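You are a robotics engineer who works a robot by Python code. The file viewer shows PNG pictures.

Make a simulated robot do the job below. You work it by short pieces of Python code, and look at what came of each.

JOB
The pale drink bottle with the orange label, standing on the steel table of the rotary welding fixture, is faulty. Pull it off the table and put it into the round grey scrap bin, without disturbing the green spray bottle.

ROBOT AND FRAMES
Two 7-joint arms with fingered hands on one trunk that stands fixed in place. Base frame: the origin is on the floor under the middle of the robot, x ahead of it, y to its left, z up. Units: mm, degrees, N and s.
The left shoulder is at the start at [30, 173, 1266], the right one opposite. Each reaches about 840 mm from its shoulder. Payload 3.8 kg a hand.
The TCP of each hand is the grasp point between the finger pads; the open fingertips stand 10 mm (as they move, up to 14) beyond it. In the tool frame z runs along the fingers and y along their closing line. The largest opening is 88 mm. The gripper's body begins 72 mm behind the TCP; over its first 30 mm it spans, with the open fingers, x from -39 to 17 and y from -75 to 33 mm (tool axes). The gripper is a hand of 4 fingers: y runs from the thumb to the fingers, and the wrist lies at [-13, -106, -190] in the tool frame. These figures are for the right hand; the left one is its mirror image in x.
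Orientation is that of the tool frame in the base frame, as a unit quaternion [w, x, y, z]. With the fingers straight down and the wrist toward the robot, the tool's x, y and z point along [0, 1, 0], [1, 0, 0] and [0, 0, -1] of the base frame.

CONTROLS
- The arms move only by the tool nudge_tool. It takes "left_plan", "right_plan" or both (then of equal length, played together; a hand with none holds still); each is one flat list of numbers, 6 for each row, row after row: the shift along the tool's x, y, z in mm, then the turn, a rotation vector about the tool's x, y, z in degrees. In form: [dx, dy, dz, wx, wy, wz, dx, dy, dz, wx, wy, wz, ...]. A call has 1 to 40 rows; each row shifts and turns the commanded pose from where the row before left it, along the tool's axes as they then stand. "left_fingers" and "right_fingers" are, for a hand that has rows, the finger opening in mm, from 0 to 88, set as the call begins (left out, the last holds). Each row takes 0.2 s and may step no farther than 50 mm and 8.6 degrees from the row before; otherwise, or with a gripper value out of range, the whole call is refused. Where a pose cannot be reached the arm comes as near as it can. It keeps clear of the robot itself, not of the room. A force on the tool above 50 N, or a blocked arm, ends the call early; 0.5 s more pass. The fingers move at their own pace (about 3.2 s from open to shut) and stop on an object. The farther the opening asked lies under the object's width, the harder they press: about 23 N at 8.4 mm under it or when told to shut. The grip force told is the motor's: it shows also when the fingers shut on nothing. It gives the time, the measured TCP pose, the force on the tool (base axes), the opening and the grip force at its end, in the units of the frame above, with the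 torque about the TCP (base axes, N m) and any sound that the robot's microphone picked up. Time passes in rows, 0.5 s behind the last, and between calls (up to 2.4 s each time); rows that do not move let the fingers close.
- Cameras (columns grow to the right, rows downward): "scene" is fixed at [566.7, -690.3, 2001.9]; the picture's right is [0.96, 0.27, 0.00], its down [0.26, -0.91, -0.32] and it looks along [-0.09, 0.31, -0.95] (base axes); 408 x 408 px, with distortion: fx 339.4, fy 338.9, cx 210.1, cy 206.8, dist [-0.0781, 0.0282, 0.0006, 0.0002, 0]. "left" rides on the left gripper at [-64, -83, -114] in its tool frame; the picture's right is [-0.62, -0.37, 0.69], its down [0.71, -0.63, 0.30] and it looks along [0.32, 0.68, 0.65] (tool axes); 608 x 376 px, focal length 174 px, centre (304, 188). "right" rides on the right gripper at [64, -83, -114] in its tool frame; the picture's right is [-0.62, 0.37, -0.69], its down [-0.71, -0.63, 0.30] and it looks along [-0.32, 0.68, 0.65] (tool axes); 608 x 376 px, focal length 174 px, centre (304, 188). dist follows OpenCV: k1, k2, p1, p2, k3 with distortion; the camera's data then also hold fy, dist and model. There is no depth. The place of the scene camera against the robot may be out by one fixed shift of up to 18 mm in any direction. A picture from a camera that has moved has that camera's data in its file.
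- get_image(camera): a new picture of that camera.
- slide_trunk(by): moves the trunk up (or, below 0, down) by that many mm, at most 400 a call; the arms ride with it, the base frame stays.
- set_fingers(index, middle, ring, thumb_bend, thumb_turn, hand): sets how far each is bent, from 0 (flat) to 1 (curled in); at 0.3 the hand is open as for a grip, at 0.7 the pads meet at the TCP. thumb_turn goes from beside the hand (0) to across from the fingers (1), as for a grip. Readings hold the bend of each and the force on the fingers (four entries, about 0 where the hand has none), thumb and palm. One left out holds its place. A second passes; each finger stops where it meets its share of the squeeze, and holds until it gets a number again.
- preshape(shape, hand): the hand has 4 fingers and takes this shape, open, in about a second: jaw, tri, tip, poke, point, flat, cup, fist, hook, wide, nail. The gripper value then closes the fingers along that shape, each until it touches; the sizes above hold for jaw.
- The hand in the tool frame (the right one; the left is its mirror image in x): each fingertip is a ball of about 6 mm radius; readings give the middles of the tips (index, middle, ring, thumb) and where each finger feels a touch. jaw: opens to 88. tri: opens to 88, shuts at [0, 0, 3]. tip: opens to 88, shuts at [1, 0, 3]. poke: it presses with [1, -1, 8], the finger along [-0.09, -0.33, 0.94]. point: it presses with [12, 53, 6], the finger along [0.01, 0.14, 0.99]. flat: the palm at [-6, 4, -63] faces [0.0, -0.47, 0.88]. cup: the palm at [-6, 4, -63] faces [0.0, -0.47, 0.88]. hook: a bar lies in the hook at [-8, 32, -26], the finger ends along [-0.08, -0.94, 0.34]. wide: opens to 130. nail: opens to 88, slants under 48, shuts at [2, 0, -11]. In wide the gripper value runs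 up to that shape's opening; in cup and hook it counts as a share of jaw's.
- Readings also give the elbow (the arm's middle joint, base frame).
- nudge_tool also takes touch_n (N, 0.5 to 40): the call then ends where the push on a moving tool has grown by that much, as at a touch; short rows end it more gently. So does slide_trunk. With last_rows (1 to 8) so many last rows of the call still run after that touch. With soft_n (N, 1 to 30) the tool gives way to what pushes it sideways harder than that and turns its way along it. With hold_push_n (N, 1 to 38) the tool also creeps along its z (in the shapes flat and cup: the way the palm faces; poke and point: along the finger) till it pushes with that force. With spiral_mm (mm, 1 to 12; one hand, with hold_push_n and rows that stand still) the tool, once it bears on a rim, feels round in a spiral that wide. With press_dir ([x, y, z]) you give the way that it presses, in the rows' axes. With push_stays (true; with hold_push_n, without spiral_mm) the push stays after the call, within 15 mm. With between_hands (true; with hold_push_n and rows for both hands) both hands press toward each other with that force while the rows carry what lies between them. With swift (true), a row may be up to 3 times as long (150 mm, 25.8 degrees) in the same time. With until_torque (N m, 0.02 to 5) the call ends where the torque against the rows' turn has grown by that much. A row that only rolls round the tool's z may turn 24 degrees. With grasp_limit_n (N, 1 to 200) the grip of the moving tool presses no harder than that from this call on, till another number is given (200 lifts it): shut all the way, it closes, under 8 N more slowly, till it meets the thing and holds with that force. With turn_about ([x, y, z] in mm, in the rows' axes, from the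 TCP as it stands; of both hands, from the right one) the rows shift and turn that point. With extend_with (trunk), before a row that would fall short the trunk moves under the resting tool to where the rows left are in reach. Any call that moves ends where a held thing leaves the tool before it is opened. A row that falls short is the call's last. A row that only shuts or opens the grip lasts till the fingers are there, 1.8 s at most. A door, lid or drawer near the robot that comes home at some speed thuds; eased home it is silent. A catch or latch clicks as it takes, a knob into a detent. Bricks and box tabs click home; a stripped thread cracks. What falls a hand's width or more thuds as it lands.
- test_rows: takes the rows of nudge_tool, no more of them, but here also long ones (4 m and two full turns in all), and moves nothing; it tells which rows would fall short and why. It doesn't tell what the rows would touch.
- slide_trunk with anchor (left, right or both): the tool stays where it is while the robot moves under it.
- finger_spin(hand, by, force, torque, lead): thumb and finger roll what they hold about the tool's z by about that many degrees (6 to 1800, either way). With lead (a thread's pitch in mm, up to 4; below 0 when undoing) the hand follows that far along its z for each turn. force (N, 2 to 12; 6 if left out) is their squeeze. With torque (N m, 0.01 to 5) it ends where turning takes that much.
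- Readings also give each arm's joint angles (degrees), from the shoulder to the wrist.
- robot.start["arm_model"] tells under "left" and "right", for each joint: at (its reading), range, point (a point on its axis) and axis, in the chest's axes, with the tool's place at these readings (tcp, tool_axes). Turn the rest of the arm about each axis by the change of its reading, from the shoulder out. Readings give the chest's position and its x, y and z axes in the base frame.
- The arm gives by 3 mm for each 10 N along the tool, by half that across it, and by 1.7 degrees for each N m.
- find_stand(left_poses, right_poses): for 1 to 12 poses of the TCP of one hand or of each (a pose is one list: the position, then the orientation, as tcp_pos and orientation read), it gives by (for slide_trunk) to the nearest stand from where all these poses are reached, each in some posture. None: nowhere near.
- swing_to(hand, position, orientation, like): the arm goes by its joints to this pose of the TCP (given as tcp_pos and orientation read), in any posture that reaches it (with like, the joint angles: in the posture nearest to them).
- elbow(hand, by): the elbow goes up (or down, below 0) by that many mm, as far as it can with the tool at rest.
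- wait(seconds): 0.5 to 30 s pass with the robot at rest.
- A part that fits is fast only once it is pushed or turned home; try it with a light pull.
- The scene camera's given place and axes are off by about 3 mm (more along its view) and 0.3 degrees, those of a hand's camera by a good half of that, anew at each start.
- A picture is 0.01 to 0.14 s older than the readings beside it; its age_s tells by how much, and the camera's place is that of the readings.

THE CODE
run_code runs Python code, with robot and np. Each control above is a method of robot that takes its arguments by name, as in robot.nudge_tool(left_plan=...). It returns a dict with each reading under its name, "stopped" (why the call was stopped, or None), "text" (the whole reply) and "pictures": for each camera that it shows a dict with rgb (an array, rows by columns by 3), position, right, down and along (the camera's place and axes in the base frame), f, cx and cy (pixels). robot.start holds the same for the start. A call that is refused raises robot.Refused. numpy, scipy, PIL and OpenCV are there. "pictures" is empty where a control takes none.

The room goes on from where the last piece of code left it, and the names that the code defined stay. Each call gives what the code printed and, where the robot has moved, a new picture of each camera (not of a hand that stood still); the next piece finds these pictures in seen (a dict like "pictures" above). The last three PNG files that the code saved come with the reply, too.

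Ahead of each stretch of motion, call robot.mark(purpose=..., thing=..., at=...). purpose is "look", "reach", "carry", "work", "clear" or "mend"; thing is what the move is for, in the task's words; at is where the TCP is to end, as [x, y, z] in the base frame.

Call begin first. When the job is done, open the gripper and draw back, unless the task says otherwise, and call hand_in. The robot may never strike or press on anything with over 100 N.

Request:
begin()

```text
The code runs in /workdir/runs/start0.
t: 0.0
left_tcp_pos: [487.1, -91.8, 1347.9]
left_orientation: [0.0, 0.707, 0.707, -0.001]
left_wrist_force: [0.7, 0.2, -0.8]
left_torque: [0.03, 0.02, 0.01]
left_grip_width: 87.3
left_grip_force: 0.0
left_shape: jaw
left_bend: [0.3, 0.3, 0.3, 0.3, 0.97]
left_finger forces: [0.1, 0.0, 0.0, 0.0, 0.0, 0.1]
left_fingertips: [[-5.1, 49.2, 2.0], [8.9, 50.0, 3.2], [22.9, 50.0, -0.4], [0.0, -49.5, 0.7]]
left_joint angles: [-42.7, 30.8, 0.9, 83.4, -47.0, 57.8, 59.8]
left_elbow: [171.3, 138.9, 1555.0]
right_tcp_pos: [347.0, -434.9, 1433.0]
right_orientation: [-0.001, 0.707, 0.707, 0.001]
right_wrist_force: [-1.0, 0.0, 0.0]
right_torque: [-0.02, 0.04, 0.01]
right_grip_width: 87.6
right_grip_force: 0.0
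right_shape: jaw
right_bend: [0.3, 0.3, 0.3, 0.3, 0.97]
right_finger forces: [0.0, 0.0, 0.0, 0.0, 0.0, 0.0]
right_fingertips: [[5.2, 49.2, 2.7], [-8.9, 50.0, 2.1], [-23.7, 49.8, 0.1], [-0.6, -50.8, 0.7]]
right_joint angles: [34.9, -11.7, 1.8, 87.7, 6.7, 63.0, -40.5]
right_elbow: [6.4, -265.1, 1575.6]
trunk travel left (down, up): [-273.0, 317.0]
chest position: [1.1, -1.3, 1265.8]
chest axes: [[1.0, 0.0, -0.0002], [0.0, 1.0, 0.0001], [0.0002, -0.0001, 1.0]]
at 0 s; pictures: scene, right, left
```

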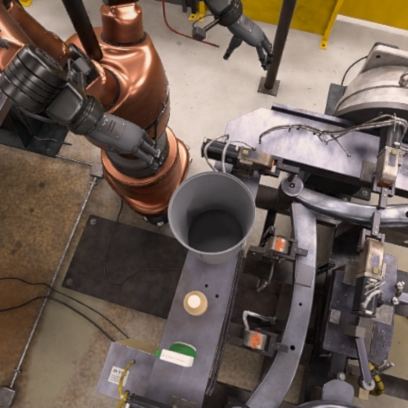

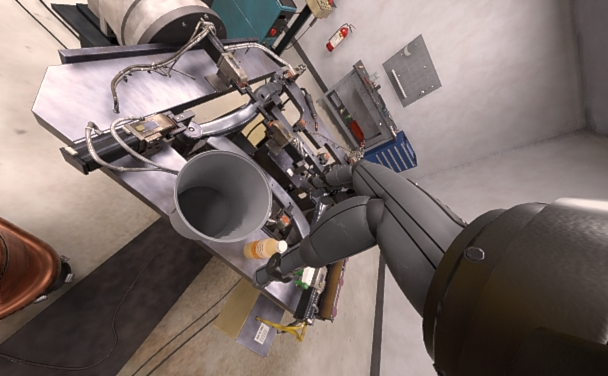

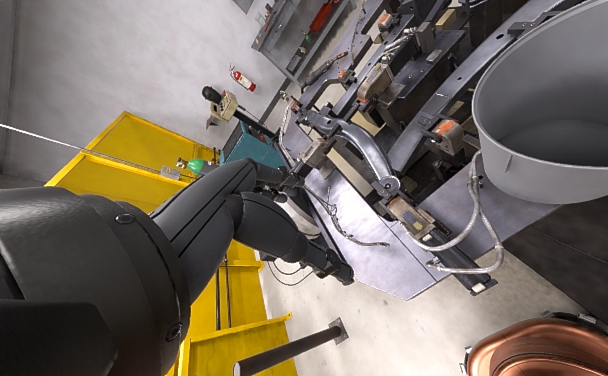

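```python
from PIL import Image
import json
S=robot.start
print(S.keys())
P=S['pictures']
for k,v in P.items():
    print(k,{a:(b if a!='rgb' else b.shape) for a,b in v.items()})
print(S['arm_model'])
def up(rgb,box,s,name):
    im=Image.fromarray(np.asarray(rgb).astype('uint8')).crop(box)
    im=im.resize((im.width*s,im.height*s),Image.LANCZOS); im.save(name)
up(P['scene']['rgb'],(120,150,300,408),5,'a.png')
up(P['right']['rgb'],(160,130,360,350),5,'b.png')
up(P['scene']['rgb'],(0,0,408,408),3,'c.png')
```

```text
dict_keys(['stopped', 'text', 't', 'left_tcp_pos', 'left_orientation', 'left_wrist_force', 'left_torque', 'left_grip_width', 'left_grip_force', 'left_shape', 'left_bend', 'left_finger forces', 'left_fingertips', 'left_joint angles', 'left_elbow', 'right_tcp_pos', 'right_orientation', 'right_wrist_force', 'right_torque', 'right_grip_width', 'right_grip_force', 'right_shape', 'right_bend', 'right_finger forces', 'right_fingertips', 'right_joint angles', 'right_elbow', 'trunk travel left (down, up)', 'chest position', 'chest axes', 'pictures', 'arm_model'])
scene {'position': array([ 566.7, -690.3, 2001.9]), 'right': array([0.9629, 0.2697, 0.    ]), 'down': array([ 0.2557, -0.9131, -0.3177]), 'along': array([-0.0857,  0.3059, -0.9482]), 'f': 339.4, 'cx': 210.1, 'cy': 206.8, 'fy': 338.9, 'dist': array([-0.0781,  0.0282,  0.0006,  0.0002,  0.    ]), 'model': 'radial', 'age_s': 0.088, 'rgb': (408, 408, 3)}
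right {'position': array([ 264.4, -368.6, 1546.2]), 'right': array([ 0.3684, -0.6198,  0.693 ]), 'down': array([-0.6306, -0.7142, -0.3037]), 'along': array([ 0.6831, -0.3252, -0.654 ]), 'f': 173.6, 'cx': 304.0, 'cy': 188.0, 'age_s': 0.096, 'rgb': (376, 608, 3)}
left {'position': array([ 401. , -156.6, 1463. ]), 'right': array([-0.3681, -0.6202, -0.6927]), 'down': array([-0.6303,  0.7142, -0.3044]), 'along': array([ 0.6835,  0.3246, -0.6538]), 'f': 173.6, 'cx': 304.0, 'cy': 188.0, 'age_s': 0.069, 'rgb': (376, 608, 3)}
{'left': {'at': [-42.65, 30.79, 0.92, 83.39, -46.97, 57.85, 59.84], 'range': [[-129.0, 129.0], [-84.0, 118.0], [-147.0, 147.0], [2.0, 147.0], [-164.0, 164.0], [-115.0, 115.0], [-172.0, 172.0]], 'point': [[29.8, 119.4, -148.3], [29.8, 173.6, 0.2], [66.2, 170.6, 89.8], [173.1, 137.6, 289.0], [246.7, 69.7, 306.7], [380.3, -78.4, 272.6], [422.5, -78.4, 216.7]], 'axis': [[-0.0002, 0.343, 0.9393], [0.6776, 0.6909, -0.2522], [-0.3763, 0.0311, -0.926], [0.6876, 0.6792, -0.2566], [-0.6602, 0.732, 0.1685], [0.6902, 0.5026, 0.5206], [-0.6022, 0.0001, 0.7983]], 'slides': [False, False, False, False, False, False, False], 'tcp': [486.3, -91.0, 82.8], 'tool_axes': [[-0.0001, 1.0, -0.0002], [1.0, 0.0001, 0.0005], [0.0005, -0.0002, -1.0]]}, 'right': {'at': [34.89, -11.65, 1.83, 87.69, 6.7, 63.02, -40.54], 'range': [[-129.0, 129.0], [-84.0, 118.0], [-147.0, 147.0], [2.0, 147.0], [-164.0, 164.0], [-115.0, 115.0], [-172.0, 172.0]], 'point': [[29.8, -119.1, -148.3], [29.8, -173.3, 0.3], [13.7, -195.3, 93.1], [5.4, -266.8, 309.9], [75.9, -329.2, 348.3], [240.6, -446.4, 357.5], [282.7, -446.4, 301.6]], 'axis': [[0.0002, 0.3428, -0.9394], [0.572, 0.7705, 0.2813], [-0.1658, -0.2272, 0.9596], [0.546, 0.7892, 0.2812], [0.8138, -0.5793, 0.0455], [0.5191, 0.76, 0.3911], [0.602, -0.0002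, -0.7985]], 'slides': [False, False, False, False, False, False, False], 'tcp': [346.5, -433.9, 167.7], 'tool_axes': [[0.0001, 1.0, -0.0002], [1.0, -0.0001, 0.0002], [0.0002, -0.0002, -1.0]]}}
at 0 s; pictures: a.png, b.png, c.png
```

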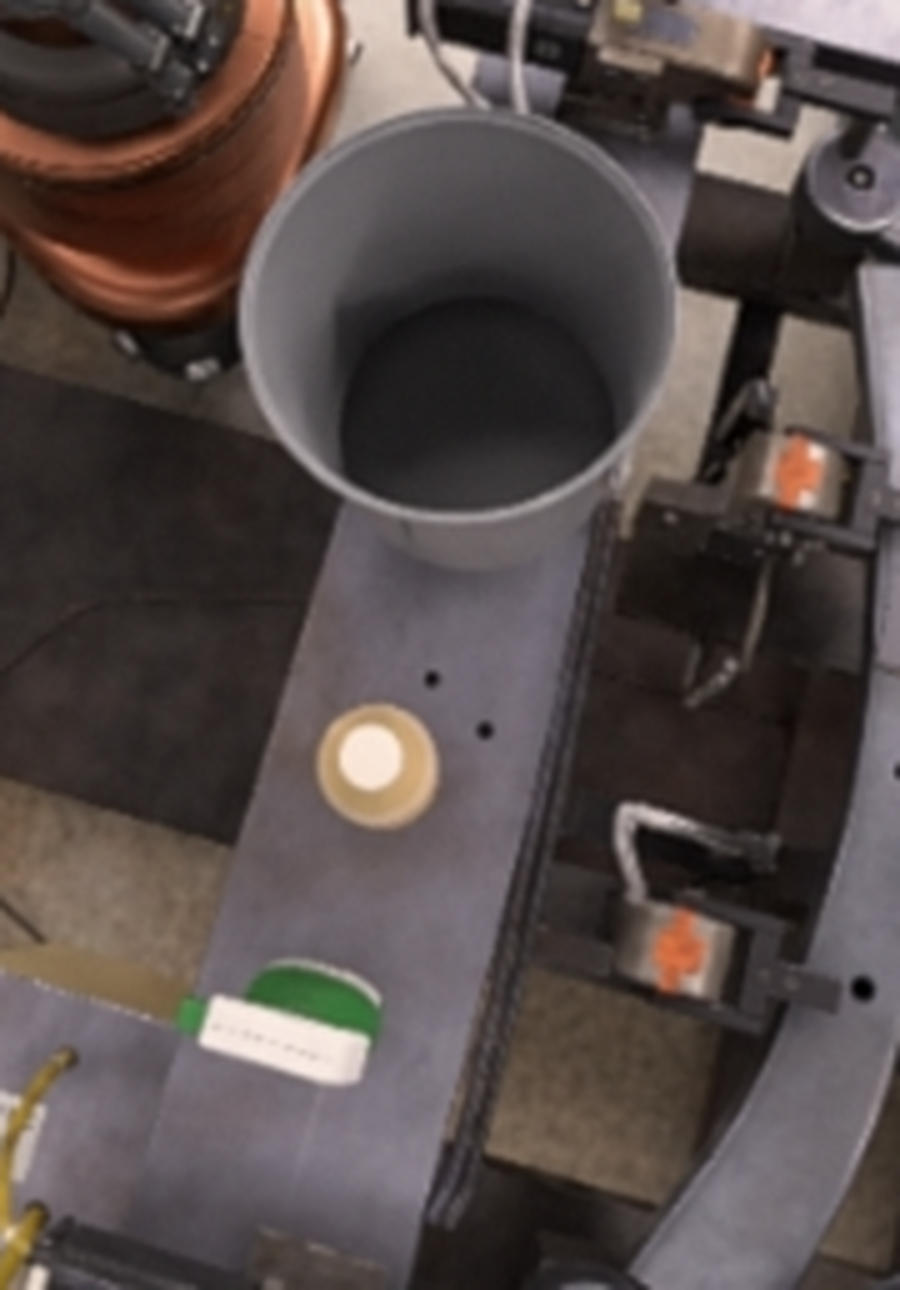

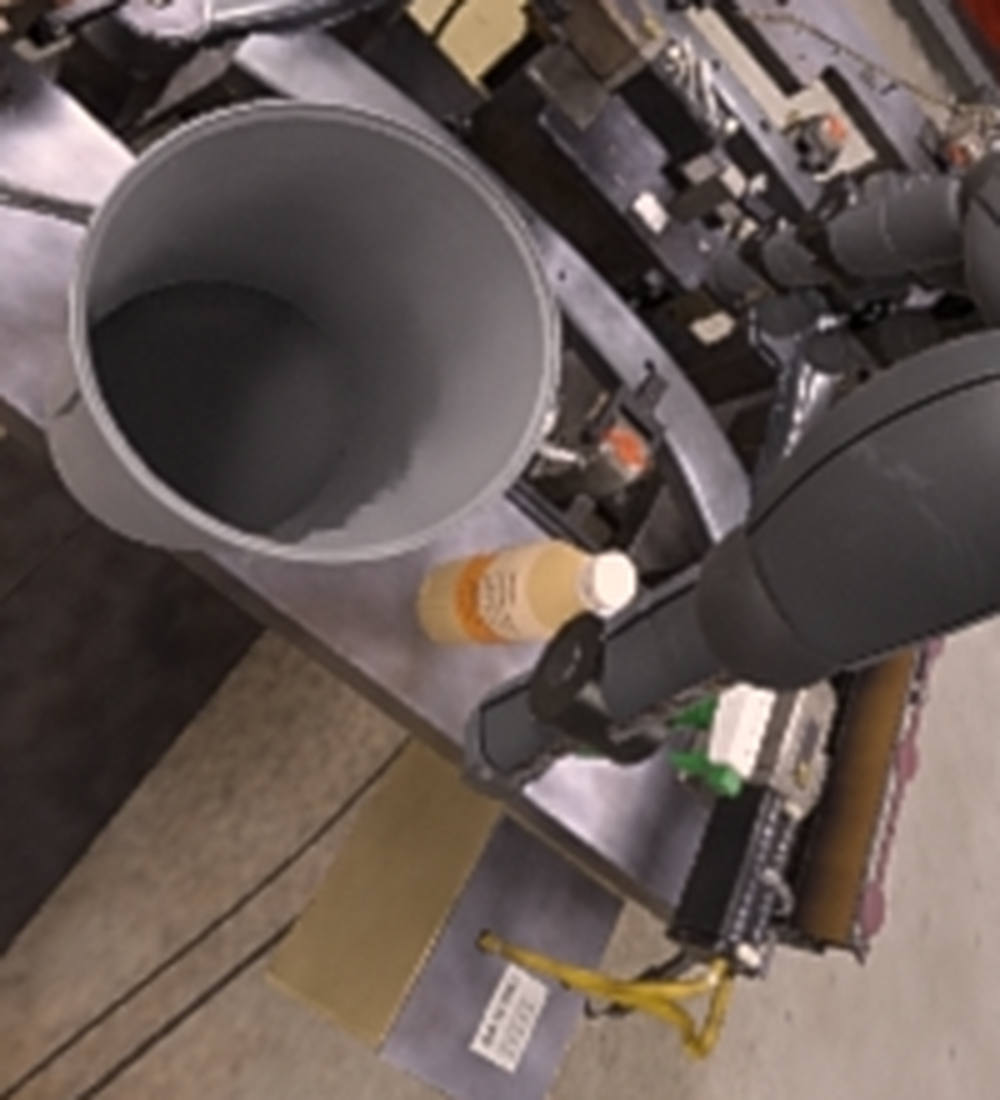

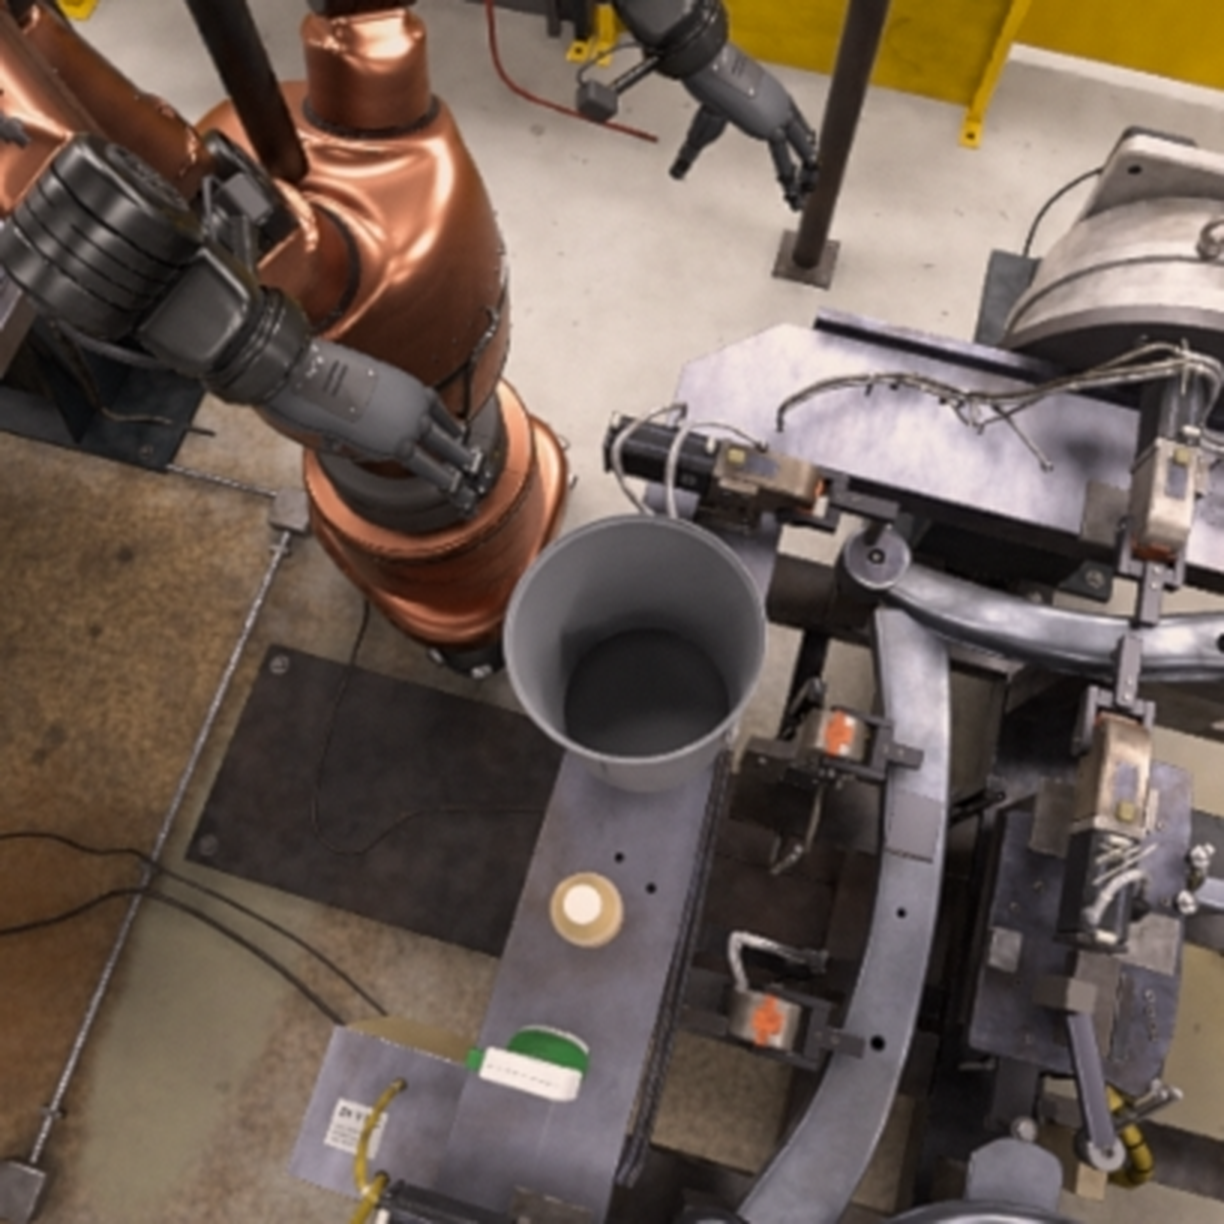

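```python
import cv2
from scipy.spatial.transform import Rotation as Rot
from scipy.optimize import least_squares
def ray(c,u,v):
    # u,v continuous (pixel edge origin)
    u=u-0.5; v=v-0.5
    if 'dist' in c:
        K=np.array([[c['f'],0,c['cx']],[0,c['fy'],c['cy']],[0,0,1]])
        x,y=cv2.undistortPoints(np.array([[[u,v]]],float),K,np.array(c['dist']))[0,0]
    else:
        x,y=(u+.5-c['cx'])/c['f'],(v+.5-c['cy'])/c['f']
    d=x*np.array(c['right'])+y*np.array(c['down'])+np.array(c['along'])
    return np.array(c['position'],float),d/np.linalg.norm(d)
def proj(c,p):
    p=np.atleast_2d(p)-c['position']
    x=p@c['right'];y=p@c['down'];z=p@c['along']
    x=x/z;y=y/z
    if 'dist' in c:
        k1,k2,p1,p2,k3=c['dist'];r2=x*x+y*y;s=1+k1*r2+k2*r2*r2
        xd=x*s+2*p1*x*y+p2*(r2+2*x*x);yd=y*s+p1*(r2+2*y*y)+2*p2*x*y
        return np.c_[xd*c['f']+c['cx']+.5,yd*c['fy']+c['cy']+.5]
    return np.c_[x*c['f']+c['cx'],y*c['f']+c['cy']]
def tri(*rs):
    A=np.zeros((3,3));b=np.zeros(3)
    for o,d in rs:
        M=np.eye(3)-np.outer(d,d);A+=M;b+=M@o
    p=np.linalg.solve(A,b)
    return p,[round(float(np.linalg.norm(np.cross(p-o,d))),1) for o,d in rs]
def atz(c,u,v,z):
    o,d=ray(c,u,v);return o+d*(z-o[2])/d[2]
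sc,rc,lc=P['scene'],P['right'],P['left']
A=lambda x,y:(120+x/5,150+y/5)
B=lambda x,y:(160+x/5,130+y/5)
print('cap',tri(ray(sc,*A(371,757)),ray(rc,*B(614,580))))
print('nozzle',tri(ray(sc,*A(190,1015)),ray(rc,*B(727,782))))
print('orange clamp',tri(ray(sc,*A(797,470)),ray(rc,*B(625,450))))
print('yellow cable end',tri(ray(sc,*A(66,1058)),ray(rc,*B(485,940))))
# rim
rs=[A(242,320),A(460,107),A(677,300),A(460,520),A(300,455),A(620,440),A(310,170),A(610,160)]
rr=[B(72,310),B(300,100),B(558,340),B(340,558),B(150,480),B(500,485),B(140,160),B(480,175)]
def res(x):
    out=[]
    for c,l in((sc,rs),(rc,rr)):
        for u,v in l:
            p=atz(c,u,v,x[2]);out.append(np.hypot(*(p[:2]-x[:2]))-x[3])
    return out
f=least_squares(res,[500,-400,1150,120]);print(f.x,np.round(f.fun,1))
up(P['right']['rgb'],(230,225,330,305),12,'b.png')
up(P['scene']['rgb'],(150,275,230,375),12,'a.png')
up(P['left']['rgb'],(408,0,608,300),4,'c.png')
```

```text
cap (array([ 512.33021657, -654.55106896, 1056.2529719 ]), [1.9, 1.9])
nozzle (array([ 458.767217  , -806.69721597, 1058.22091315]), [1.4, 1.4])
orange clamp (array([ 610.42221089, -521.90979905, 1159.47603109]), [90.0, 90.0])
yellow cable end (array([ 347.25010298, -898.17060829,  730.65433126]), [2.4, 2.4])
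[ 494.22914479 -411.06005848 1118.30466429  119.66595021] [ 1.7 -4.  -2.4  2.4  3.4 -4.7 -4.3 -2.3  2.9  4.1  1.2 -0.8  0.8 -4.4
  2.3  4.2]
at 0 s; pictures: b.png, a.png, c.png
```

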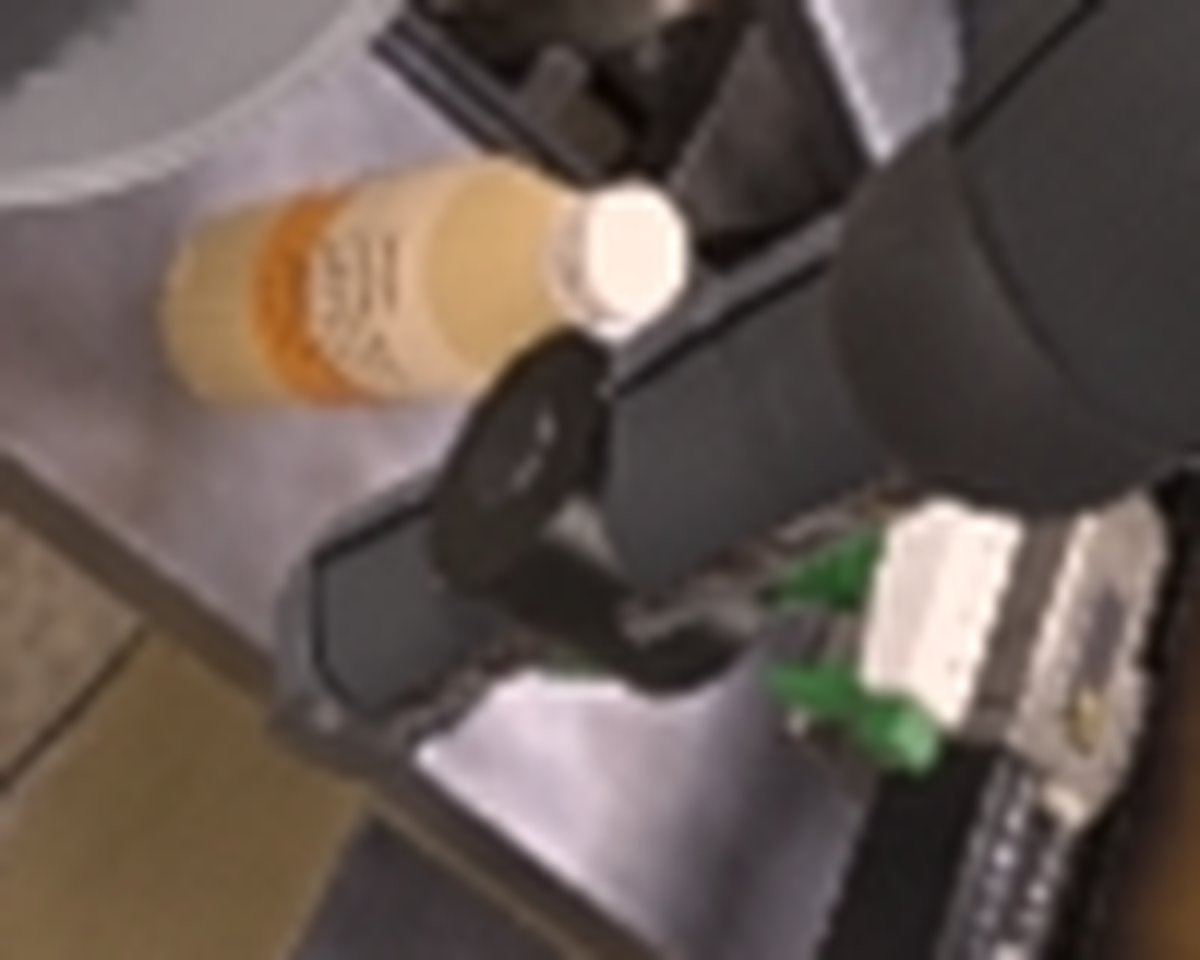

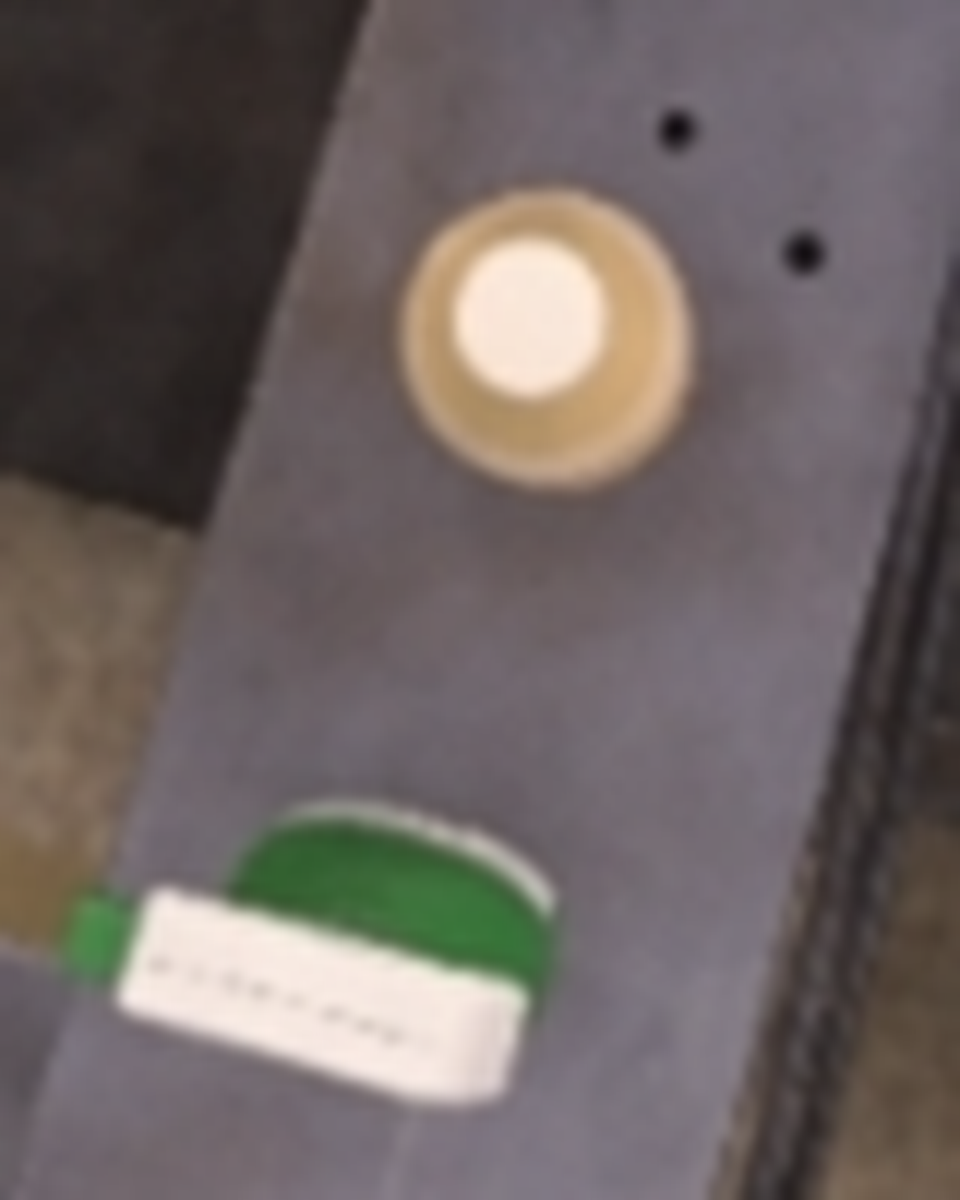

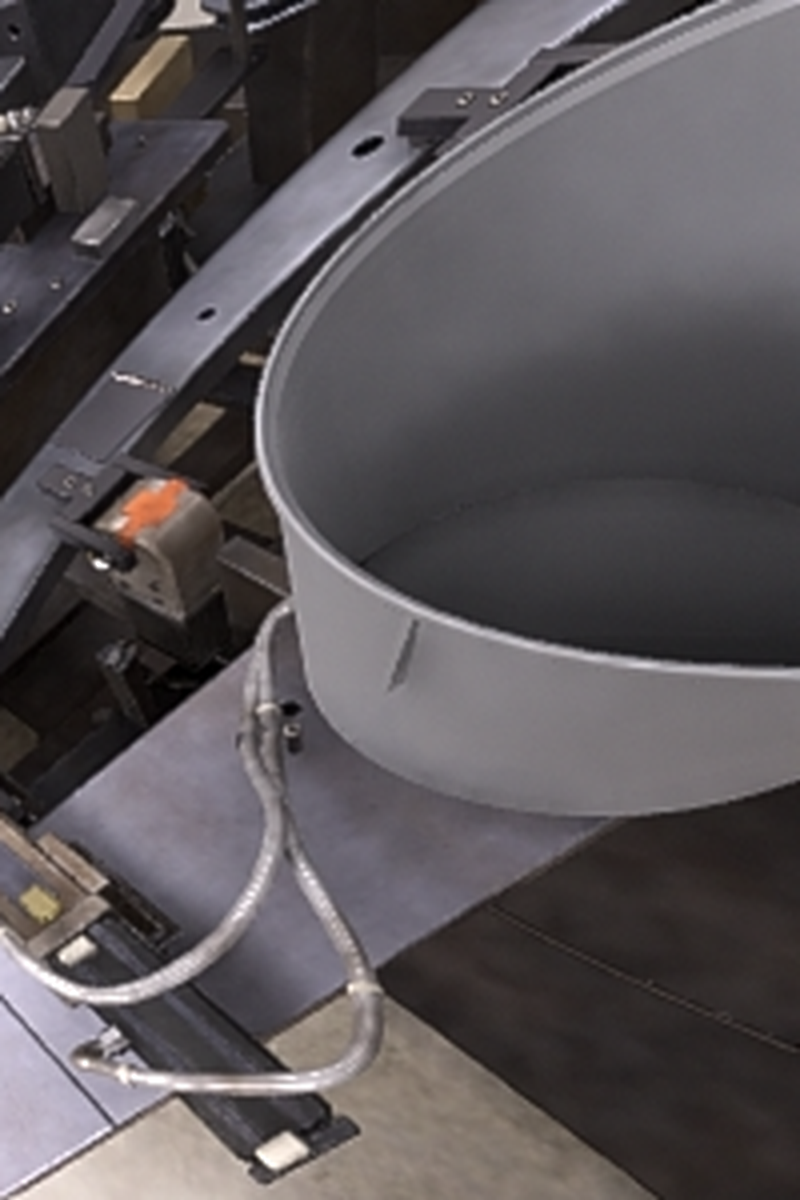

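```python
from PIL import ImageDraw
def R_of(q): return Rot.from_quat([q[1],q[2],q[3],q[0]])
def q_of(R):
    q=R.as_quat();return [float(q[3]),float(q[0]),float(q[1]),float(q[2])]
def over(c,box,s,name,pts=(),lines=()):
    im=Image.fromarray(np.asarray(c['rgb']).astype('uint8')).crop(box)
    im=im.resize((im.width*s,im.height*s),Image.BICUBIC);d=ImageDraw.Draw(im)
    for p in pts:
        u,v=(proj(c,p)[0]-box[:2])*s;d.ellipse([u-3,v-3,u+3,v+3],outline='red')
    for l in lines:
        uv=(proj(c,l)-box[:2])*s;d.line([tuple(a) for a in uv],fill='red')
    im.save(name)
tips=[]
for h in('left','right'):
    tips+=list(np.array(S[h+'_tcp_pos'])+R_of(S[h+'_orientation']).apply(S[h+'_fingertips']))
over(sc,(130,20,290,190),7,'a.png',pts=tips)
up(rc['rgb'],(20,0,330,250),4,'b.png')
up(lc['rgb'],(280,0,608,320),4,'c.png')
```

```text
at 0 s; pictures: a.png, b.png, c.png
```

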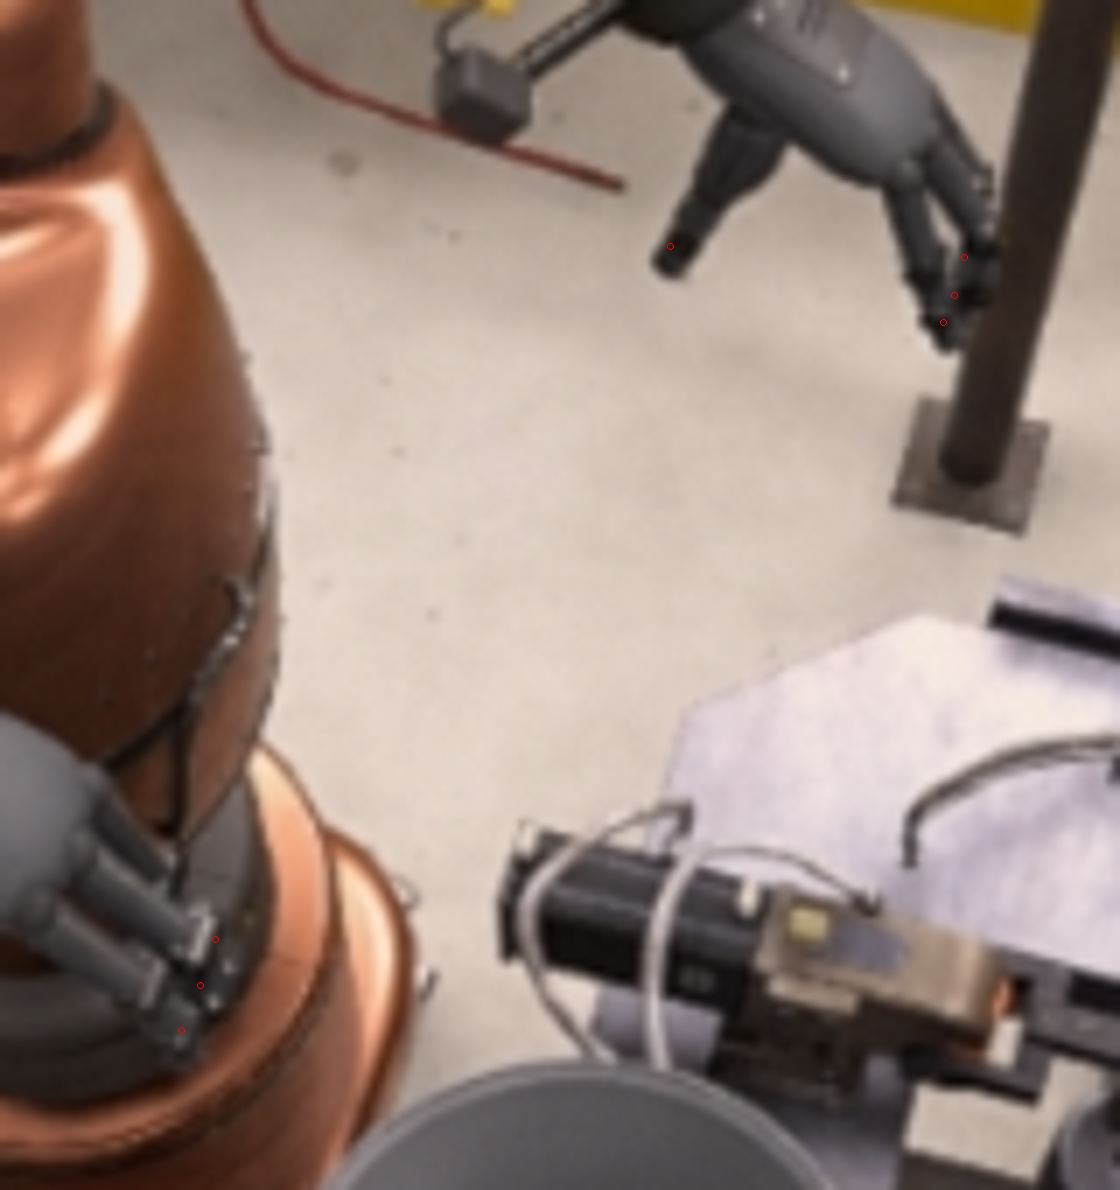

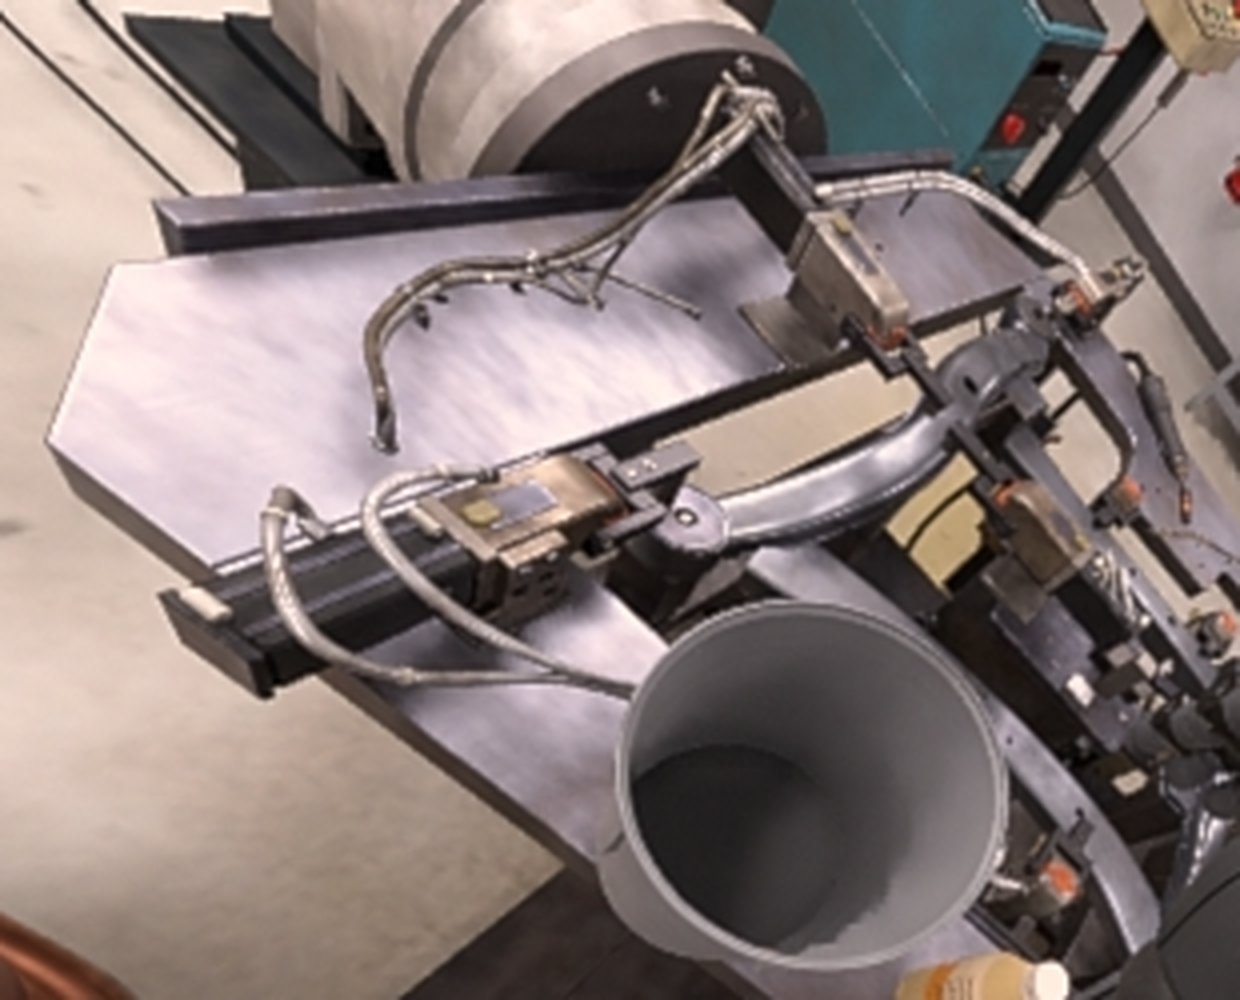

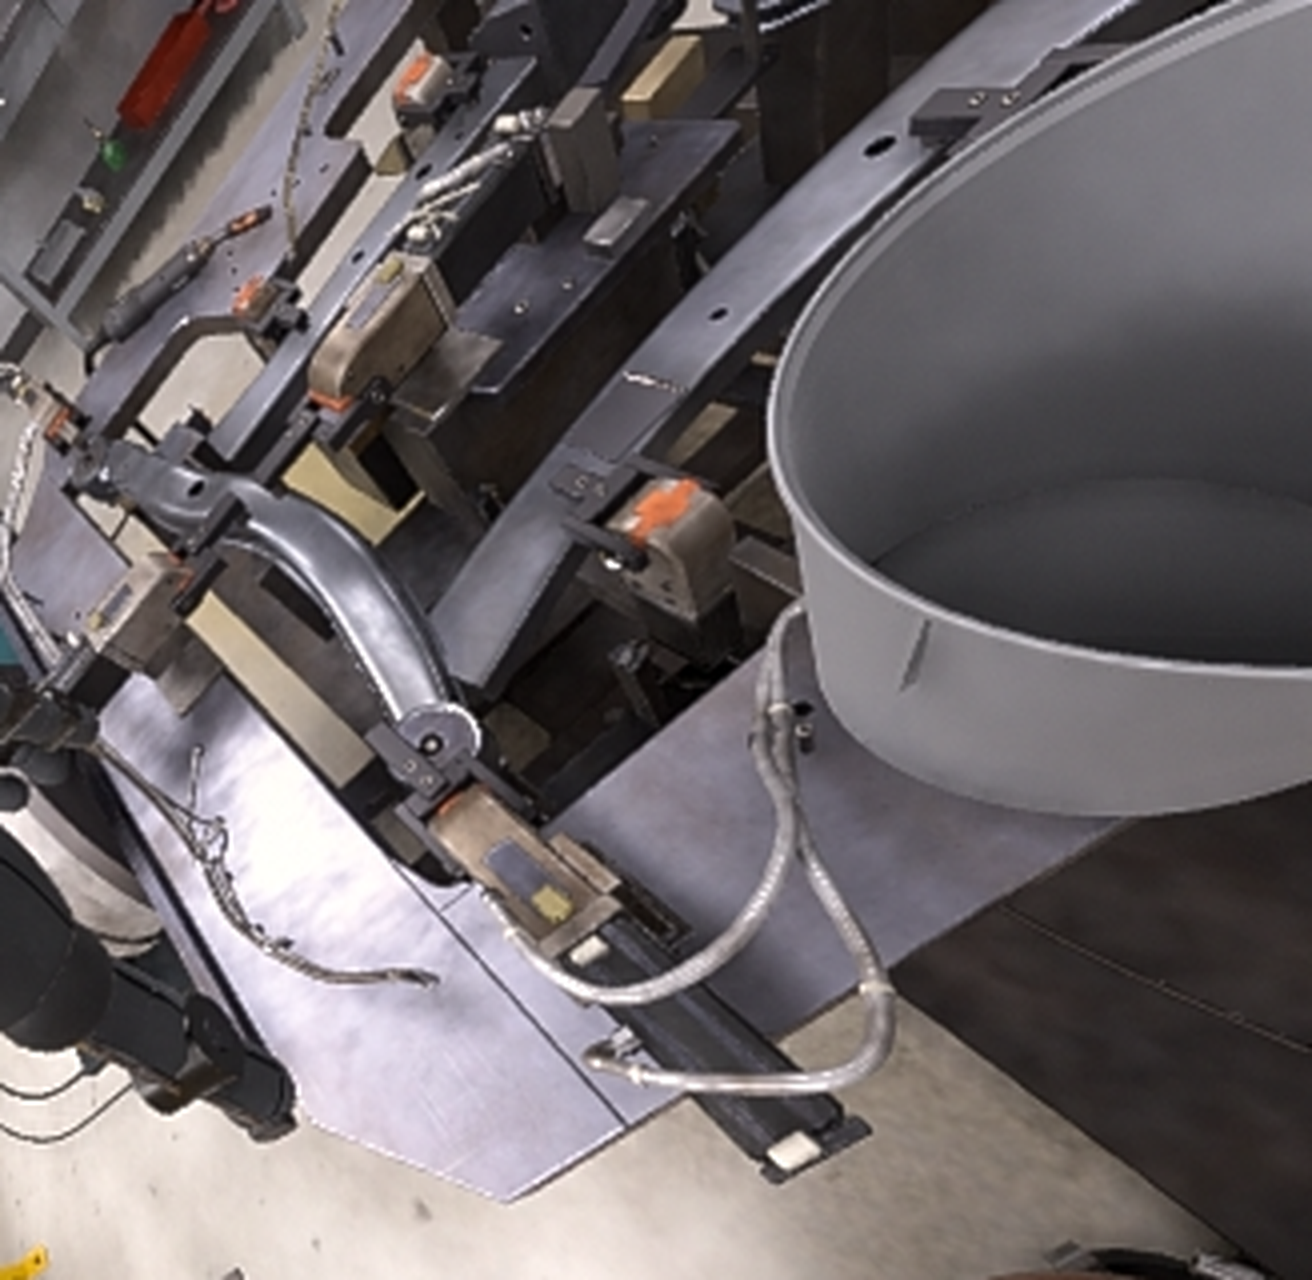

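```python
A7=lambda x,y:(130+x/7,20+y/7)
A3=lambda x,y:(x/3,y/3)
R4=lambda x,y:(20+x/4,y/4)
L4=lambda x,y:(280+x/4,y/4)
R12=lambda x,y:(230+x/12,225+y/12)
A12=lambda x,y:(150+x/12,275+y/12)
corr={'corner':(A7(688,712),R4(48,440),L4(510,1200)),
'pin':(A3(876,556),R4(686,517),L4(432,745)),
'yellow':(A7(808,922),R4(479,514),L4(551,903)),
'white':(A7(527,840),R4(204,602),L4(793,1151)),
'corner2':(A7(920,615),R4(113,266),None),
'hole':(A3(901,912),R4(1009,740),L4(718,314)),
'hole2':(A3(877,1043),None,L4(879,146)),
'orange':(A(797,470),None,L4(662,505)),
'orange2':(A(680,950),B(625,450),None),
'cap':(A12(530,317),R12(636,252),None),
'cable':(A(66,1058),B(485,940),None)}
def shifted(s):
    c=dict(sc);c['position']=sc['position']+s;return c
def res(s,pr=False):
    c=shifted(s);out=[]
    for k,v in corr.items():
        cs=[(cc,uv) for cc,uv in zip((c,rc,lc),v) if uv]
        p,e=tri(*[ray(cc,*uv) for cc,uv in cs])
        if pr:print(k,p.round(1),e)
        for cc,uv in cs: out+=list(proj(cc,p)[0]-uv)
    out+=list(proj(c,tips[3])[0]-A7(671,260))
    out+=list(proj(c,tips[0])[0]-A7(945,334))
    out+=list(s/15)
    return out
f=least_squares(res,[0,0,0.],diff_step=None);print(f.x);res(f.x,True)
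sc2=shifted(f.x); SH=f.x
rl=[L4(768,420),L4(830,545),L4(1000,635),L4(1250,672),L4(880,215),L4(1050,95)]
def res2(x):
    out=[]
    for c,l in((sc2,rs),(rc,rr),(lc,rl)):
        for u,v in l:
            p=atz(c,u,v,x[2]);out.append(np.hypot(*(p[:2]-x[:2]))-x[3])
    return out
f2=least_squares(res2,[500,-400,1150,120]);print(f2.x,np.round(f2.fun,1))
```

```text
[-3.85947297 10.00739755 -4.40710843]
corner [430.1  42.  862.8] [1.7, 1.3, 2.0]
pin [ 723.5 -145.8  845.5] [0.4, 1.4, 1.8]
yellow [ 529.5 -125.2  967.7] [1.0, 0.9, 0.5]
white [ 386.5 -120.3  973.9] [0.9, 0.8, 1.0]
corner2 [541.4 149.1 849.8] [0.3, 0.3]
hole [ 837.2 -551.7  835.8] [0.5, 1.0, 0.7]
hole2 [ 840.4 -693.3  834.4] [0.7, 0.7]
orange [ 719.1 -383.8  882.6] [0.4, 0.4]
orange2 [ 715.2 -701.   873.9] [0.5, 0.5]
cap [ 507.9 -646.6 1068.7] [0.2, 0.2]
cable [ 346.3 -885.   749.8] [1.1, 1.1]
[ 490.54498411 -407.88778695 1128.88249336  117.62760477] [-0.1 -2.2 -0.7  0.6  1.  -4.7 -4.2  0.1  1.9  0.2  0.6  1.2  1.6 -2.8
 -0.5  1.  -0.6 -1.3  1.5  2.3  3.3  2. ]
at 0 s; pictures: none, as the robot has not moved
```

```python
def circ(x,y,z,r):
    t=np.linspace(0,2*np.pi,60);return np.c_[x+r*np.cos(t),y+r*np.sin(t),z+0*t]
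bx,by=508,-646.6
L=[circ(bx,by,1068,16.5),circ(bx,by,1050,16.5),circ(bx,by,1000,33),circ(bx,by,860,33),circ(490.5,-408,1129,118),circ(490.5,-408,860,95)]
over(rc,(160,140,320,290),8,'a.png',lines=L)
over(sc2,(150,160,270,330),7,'b.png',lines=L)
R0=Rot.from_matrix(np.array([[0,1,0],[1,0,0],[0,0,-1.]]).T)
def Ry(a): return Rot.from_euler('z',a,degrees=True)*R0
def rows_from(p0,Ra,poses):
    out=[];p=np.array(p0,float);R=Ra
    for q,Rq in poses:
        out+=list(R.inv().apply(np.array(q)-p))+list((R.inv()*Rq).as_rotvec(degrees=True));p=np.array(q,float);R=Rq
    return [float(x) for x in out]
p0=np.array(S['right_tcp_pos']);Ra=R_of(S['right_orientation'])
for yaw in(-20,-35,-45):
    R=Ry(yaw)
    W=[(bx,by,1150),(bx,by,1055),(bx,by,1200),(bx,by+20,1360),(495,-420,1360),(495,-420,1060)]
    print(yaw,robot.test_rows(right_plan=rows_from(p0,Ra,[(w,R) for w in W]))['text'])
    print(robot.find_stand(right_poses=[list(map(float,w))+q_of(R) for w in W])['text'])
```

```text
-20 right hand would fall short: row 4 (row 4: the arm is stretched; short by 31.0 mm and 0.0 degrees; another posture of the arm reaches the last pose; with extend_with the robot looks for a place from which the rows are in reach)
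right fingertips at the last pose, as now bent (base frame): [[543.0, -432.0, 1058.0], [539.0, -446.0, 1057.0], [534.0, -459.0, 1060.0], [448.0, -403.0, 1059.0]]
by: None
-35 every row is in reach
right fingertips at the last pose, as now bent (base frame): [[538.0, -444.0, 1058.0], [531.0, -456.0, 1057.0], [523.0, -468.0, 1060.0], [454.0, -392.0, 1059.0]]
by: 100.0
-45 every row is in reach
right fingertips at the last pose, as now bent (base frame): [[533.0, -451.0, 1058.0], [524.0, -462.0, 1057.0], [514.0, -472.0, 1060.0], [459.0, -385.0, 1059.0]]
by: 100.0
at 0 s; pictures: scene, a.png, b.png
```

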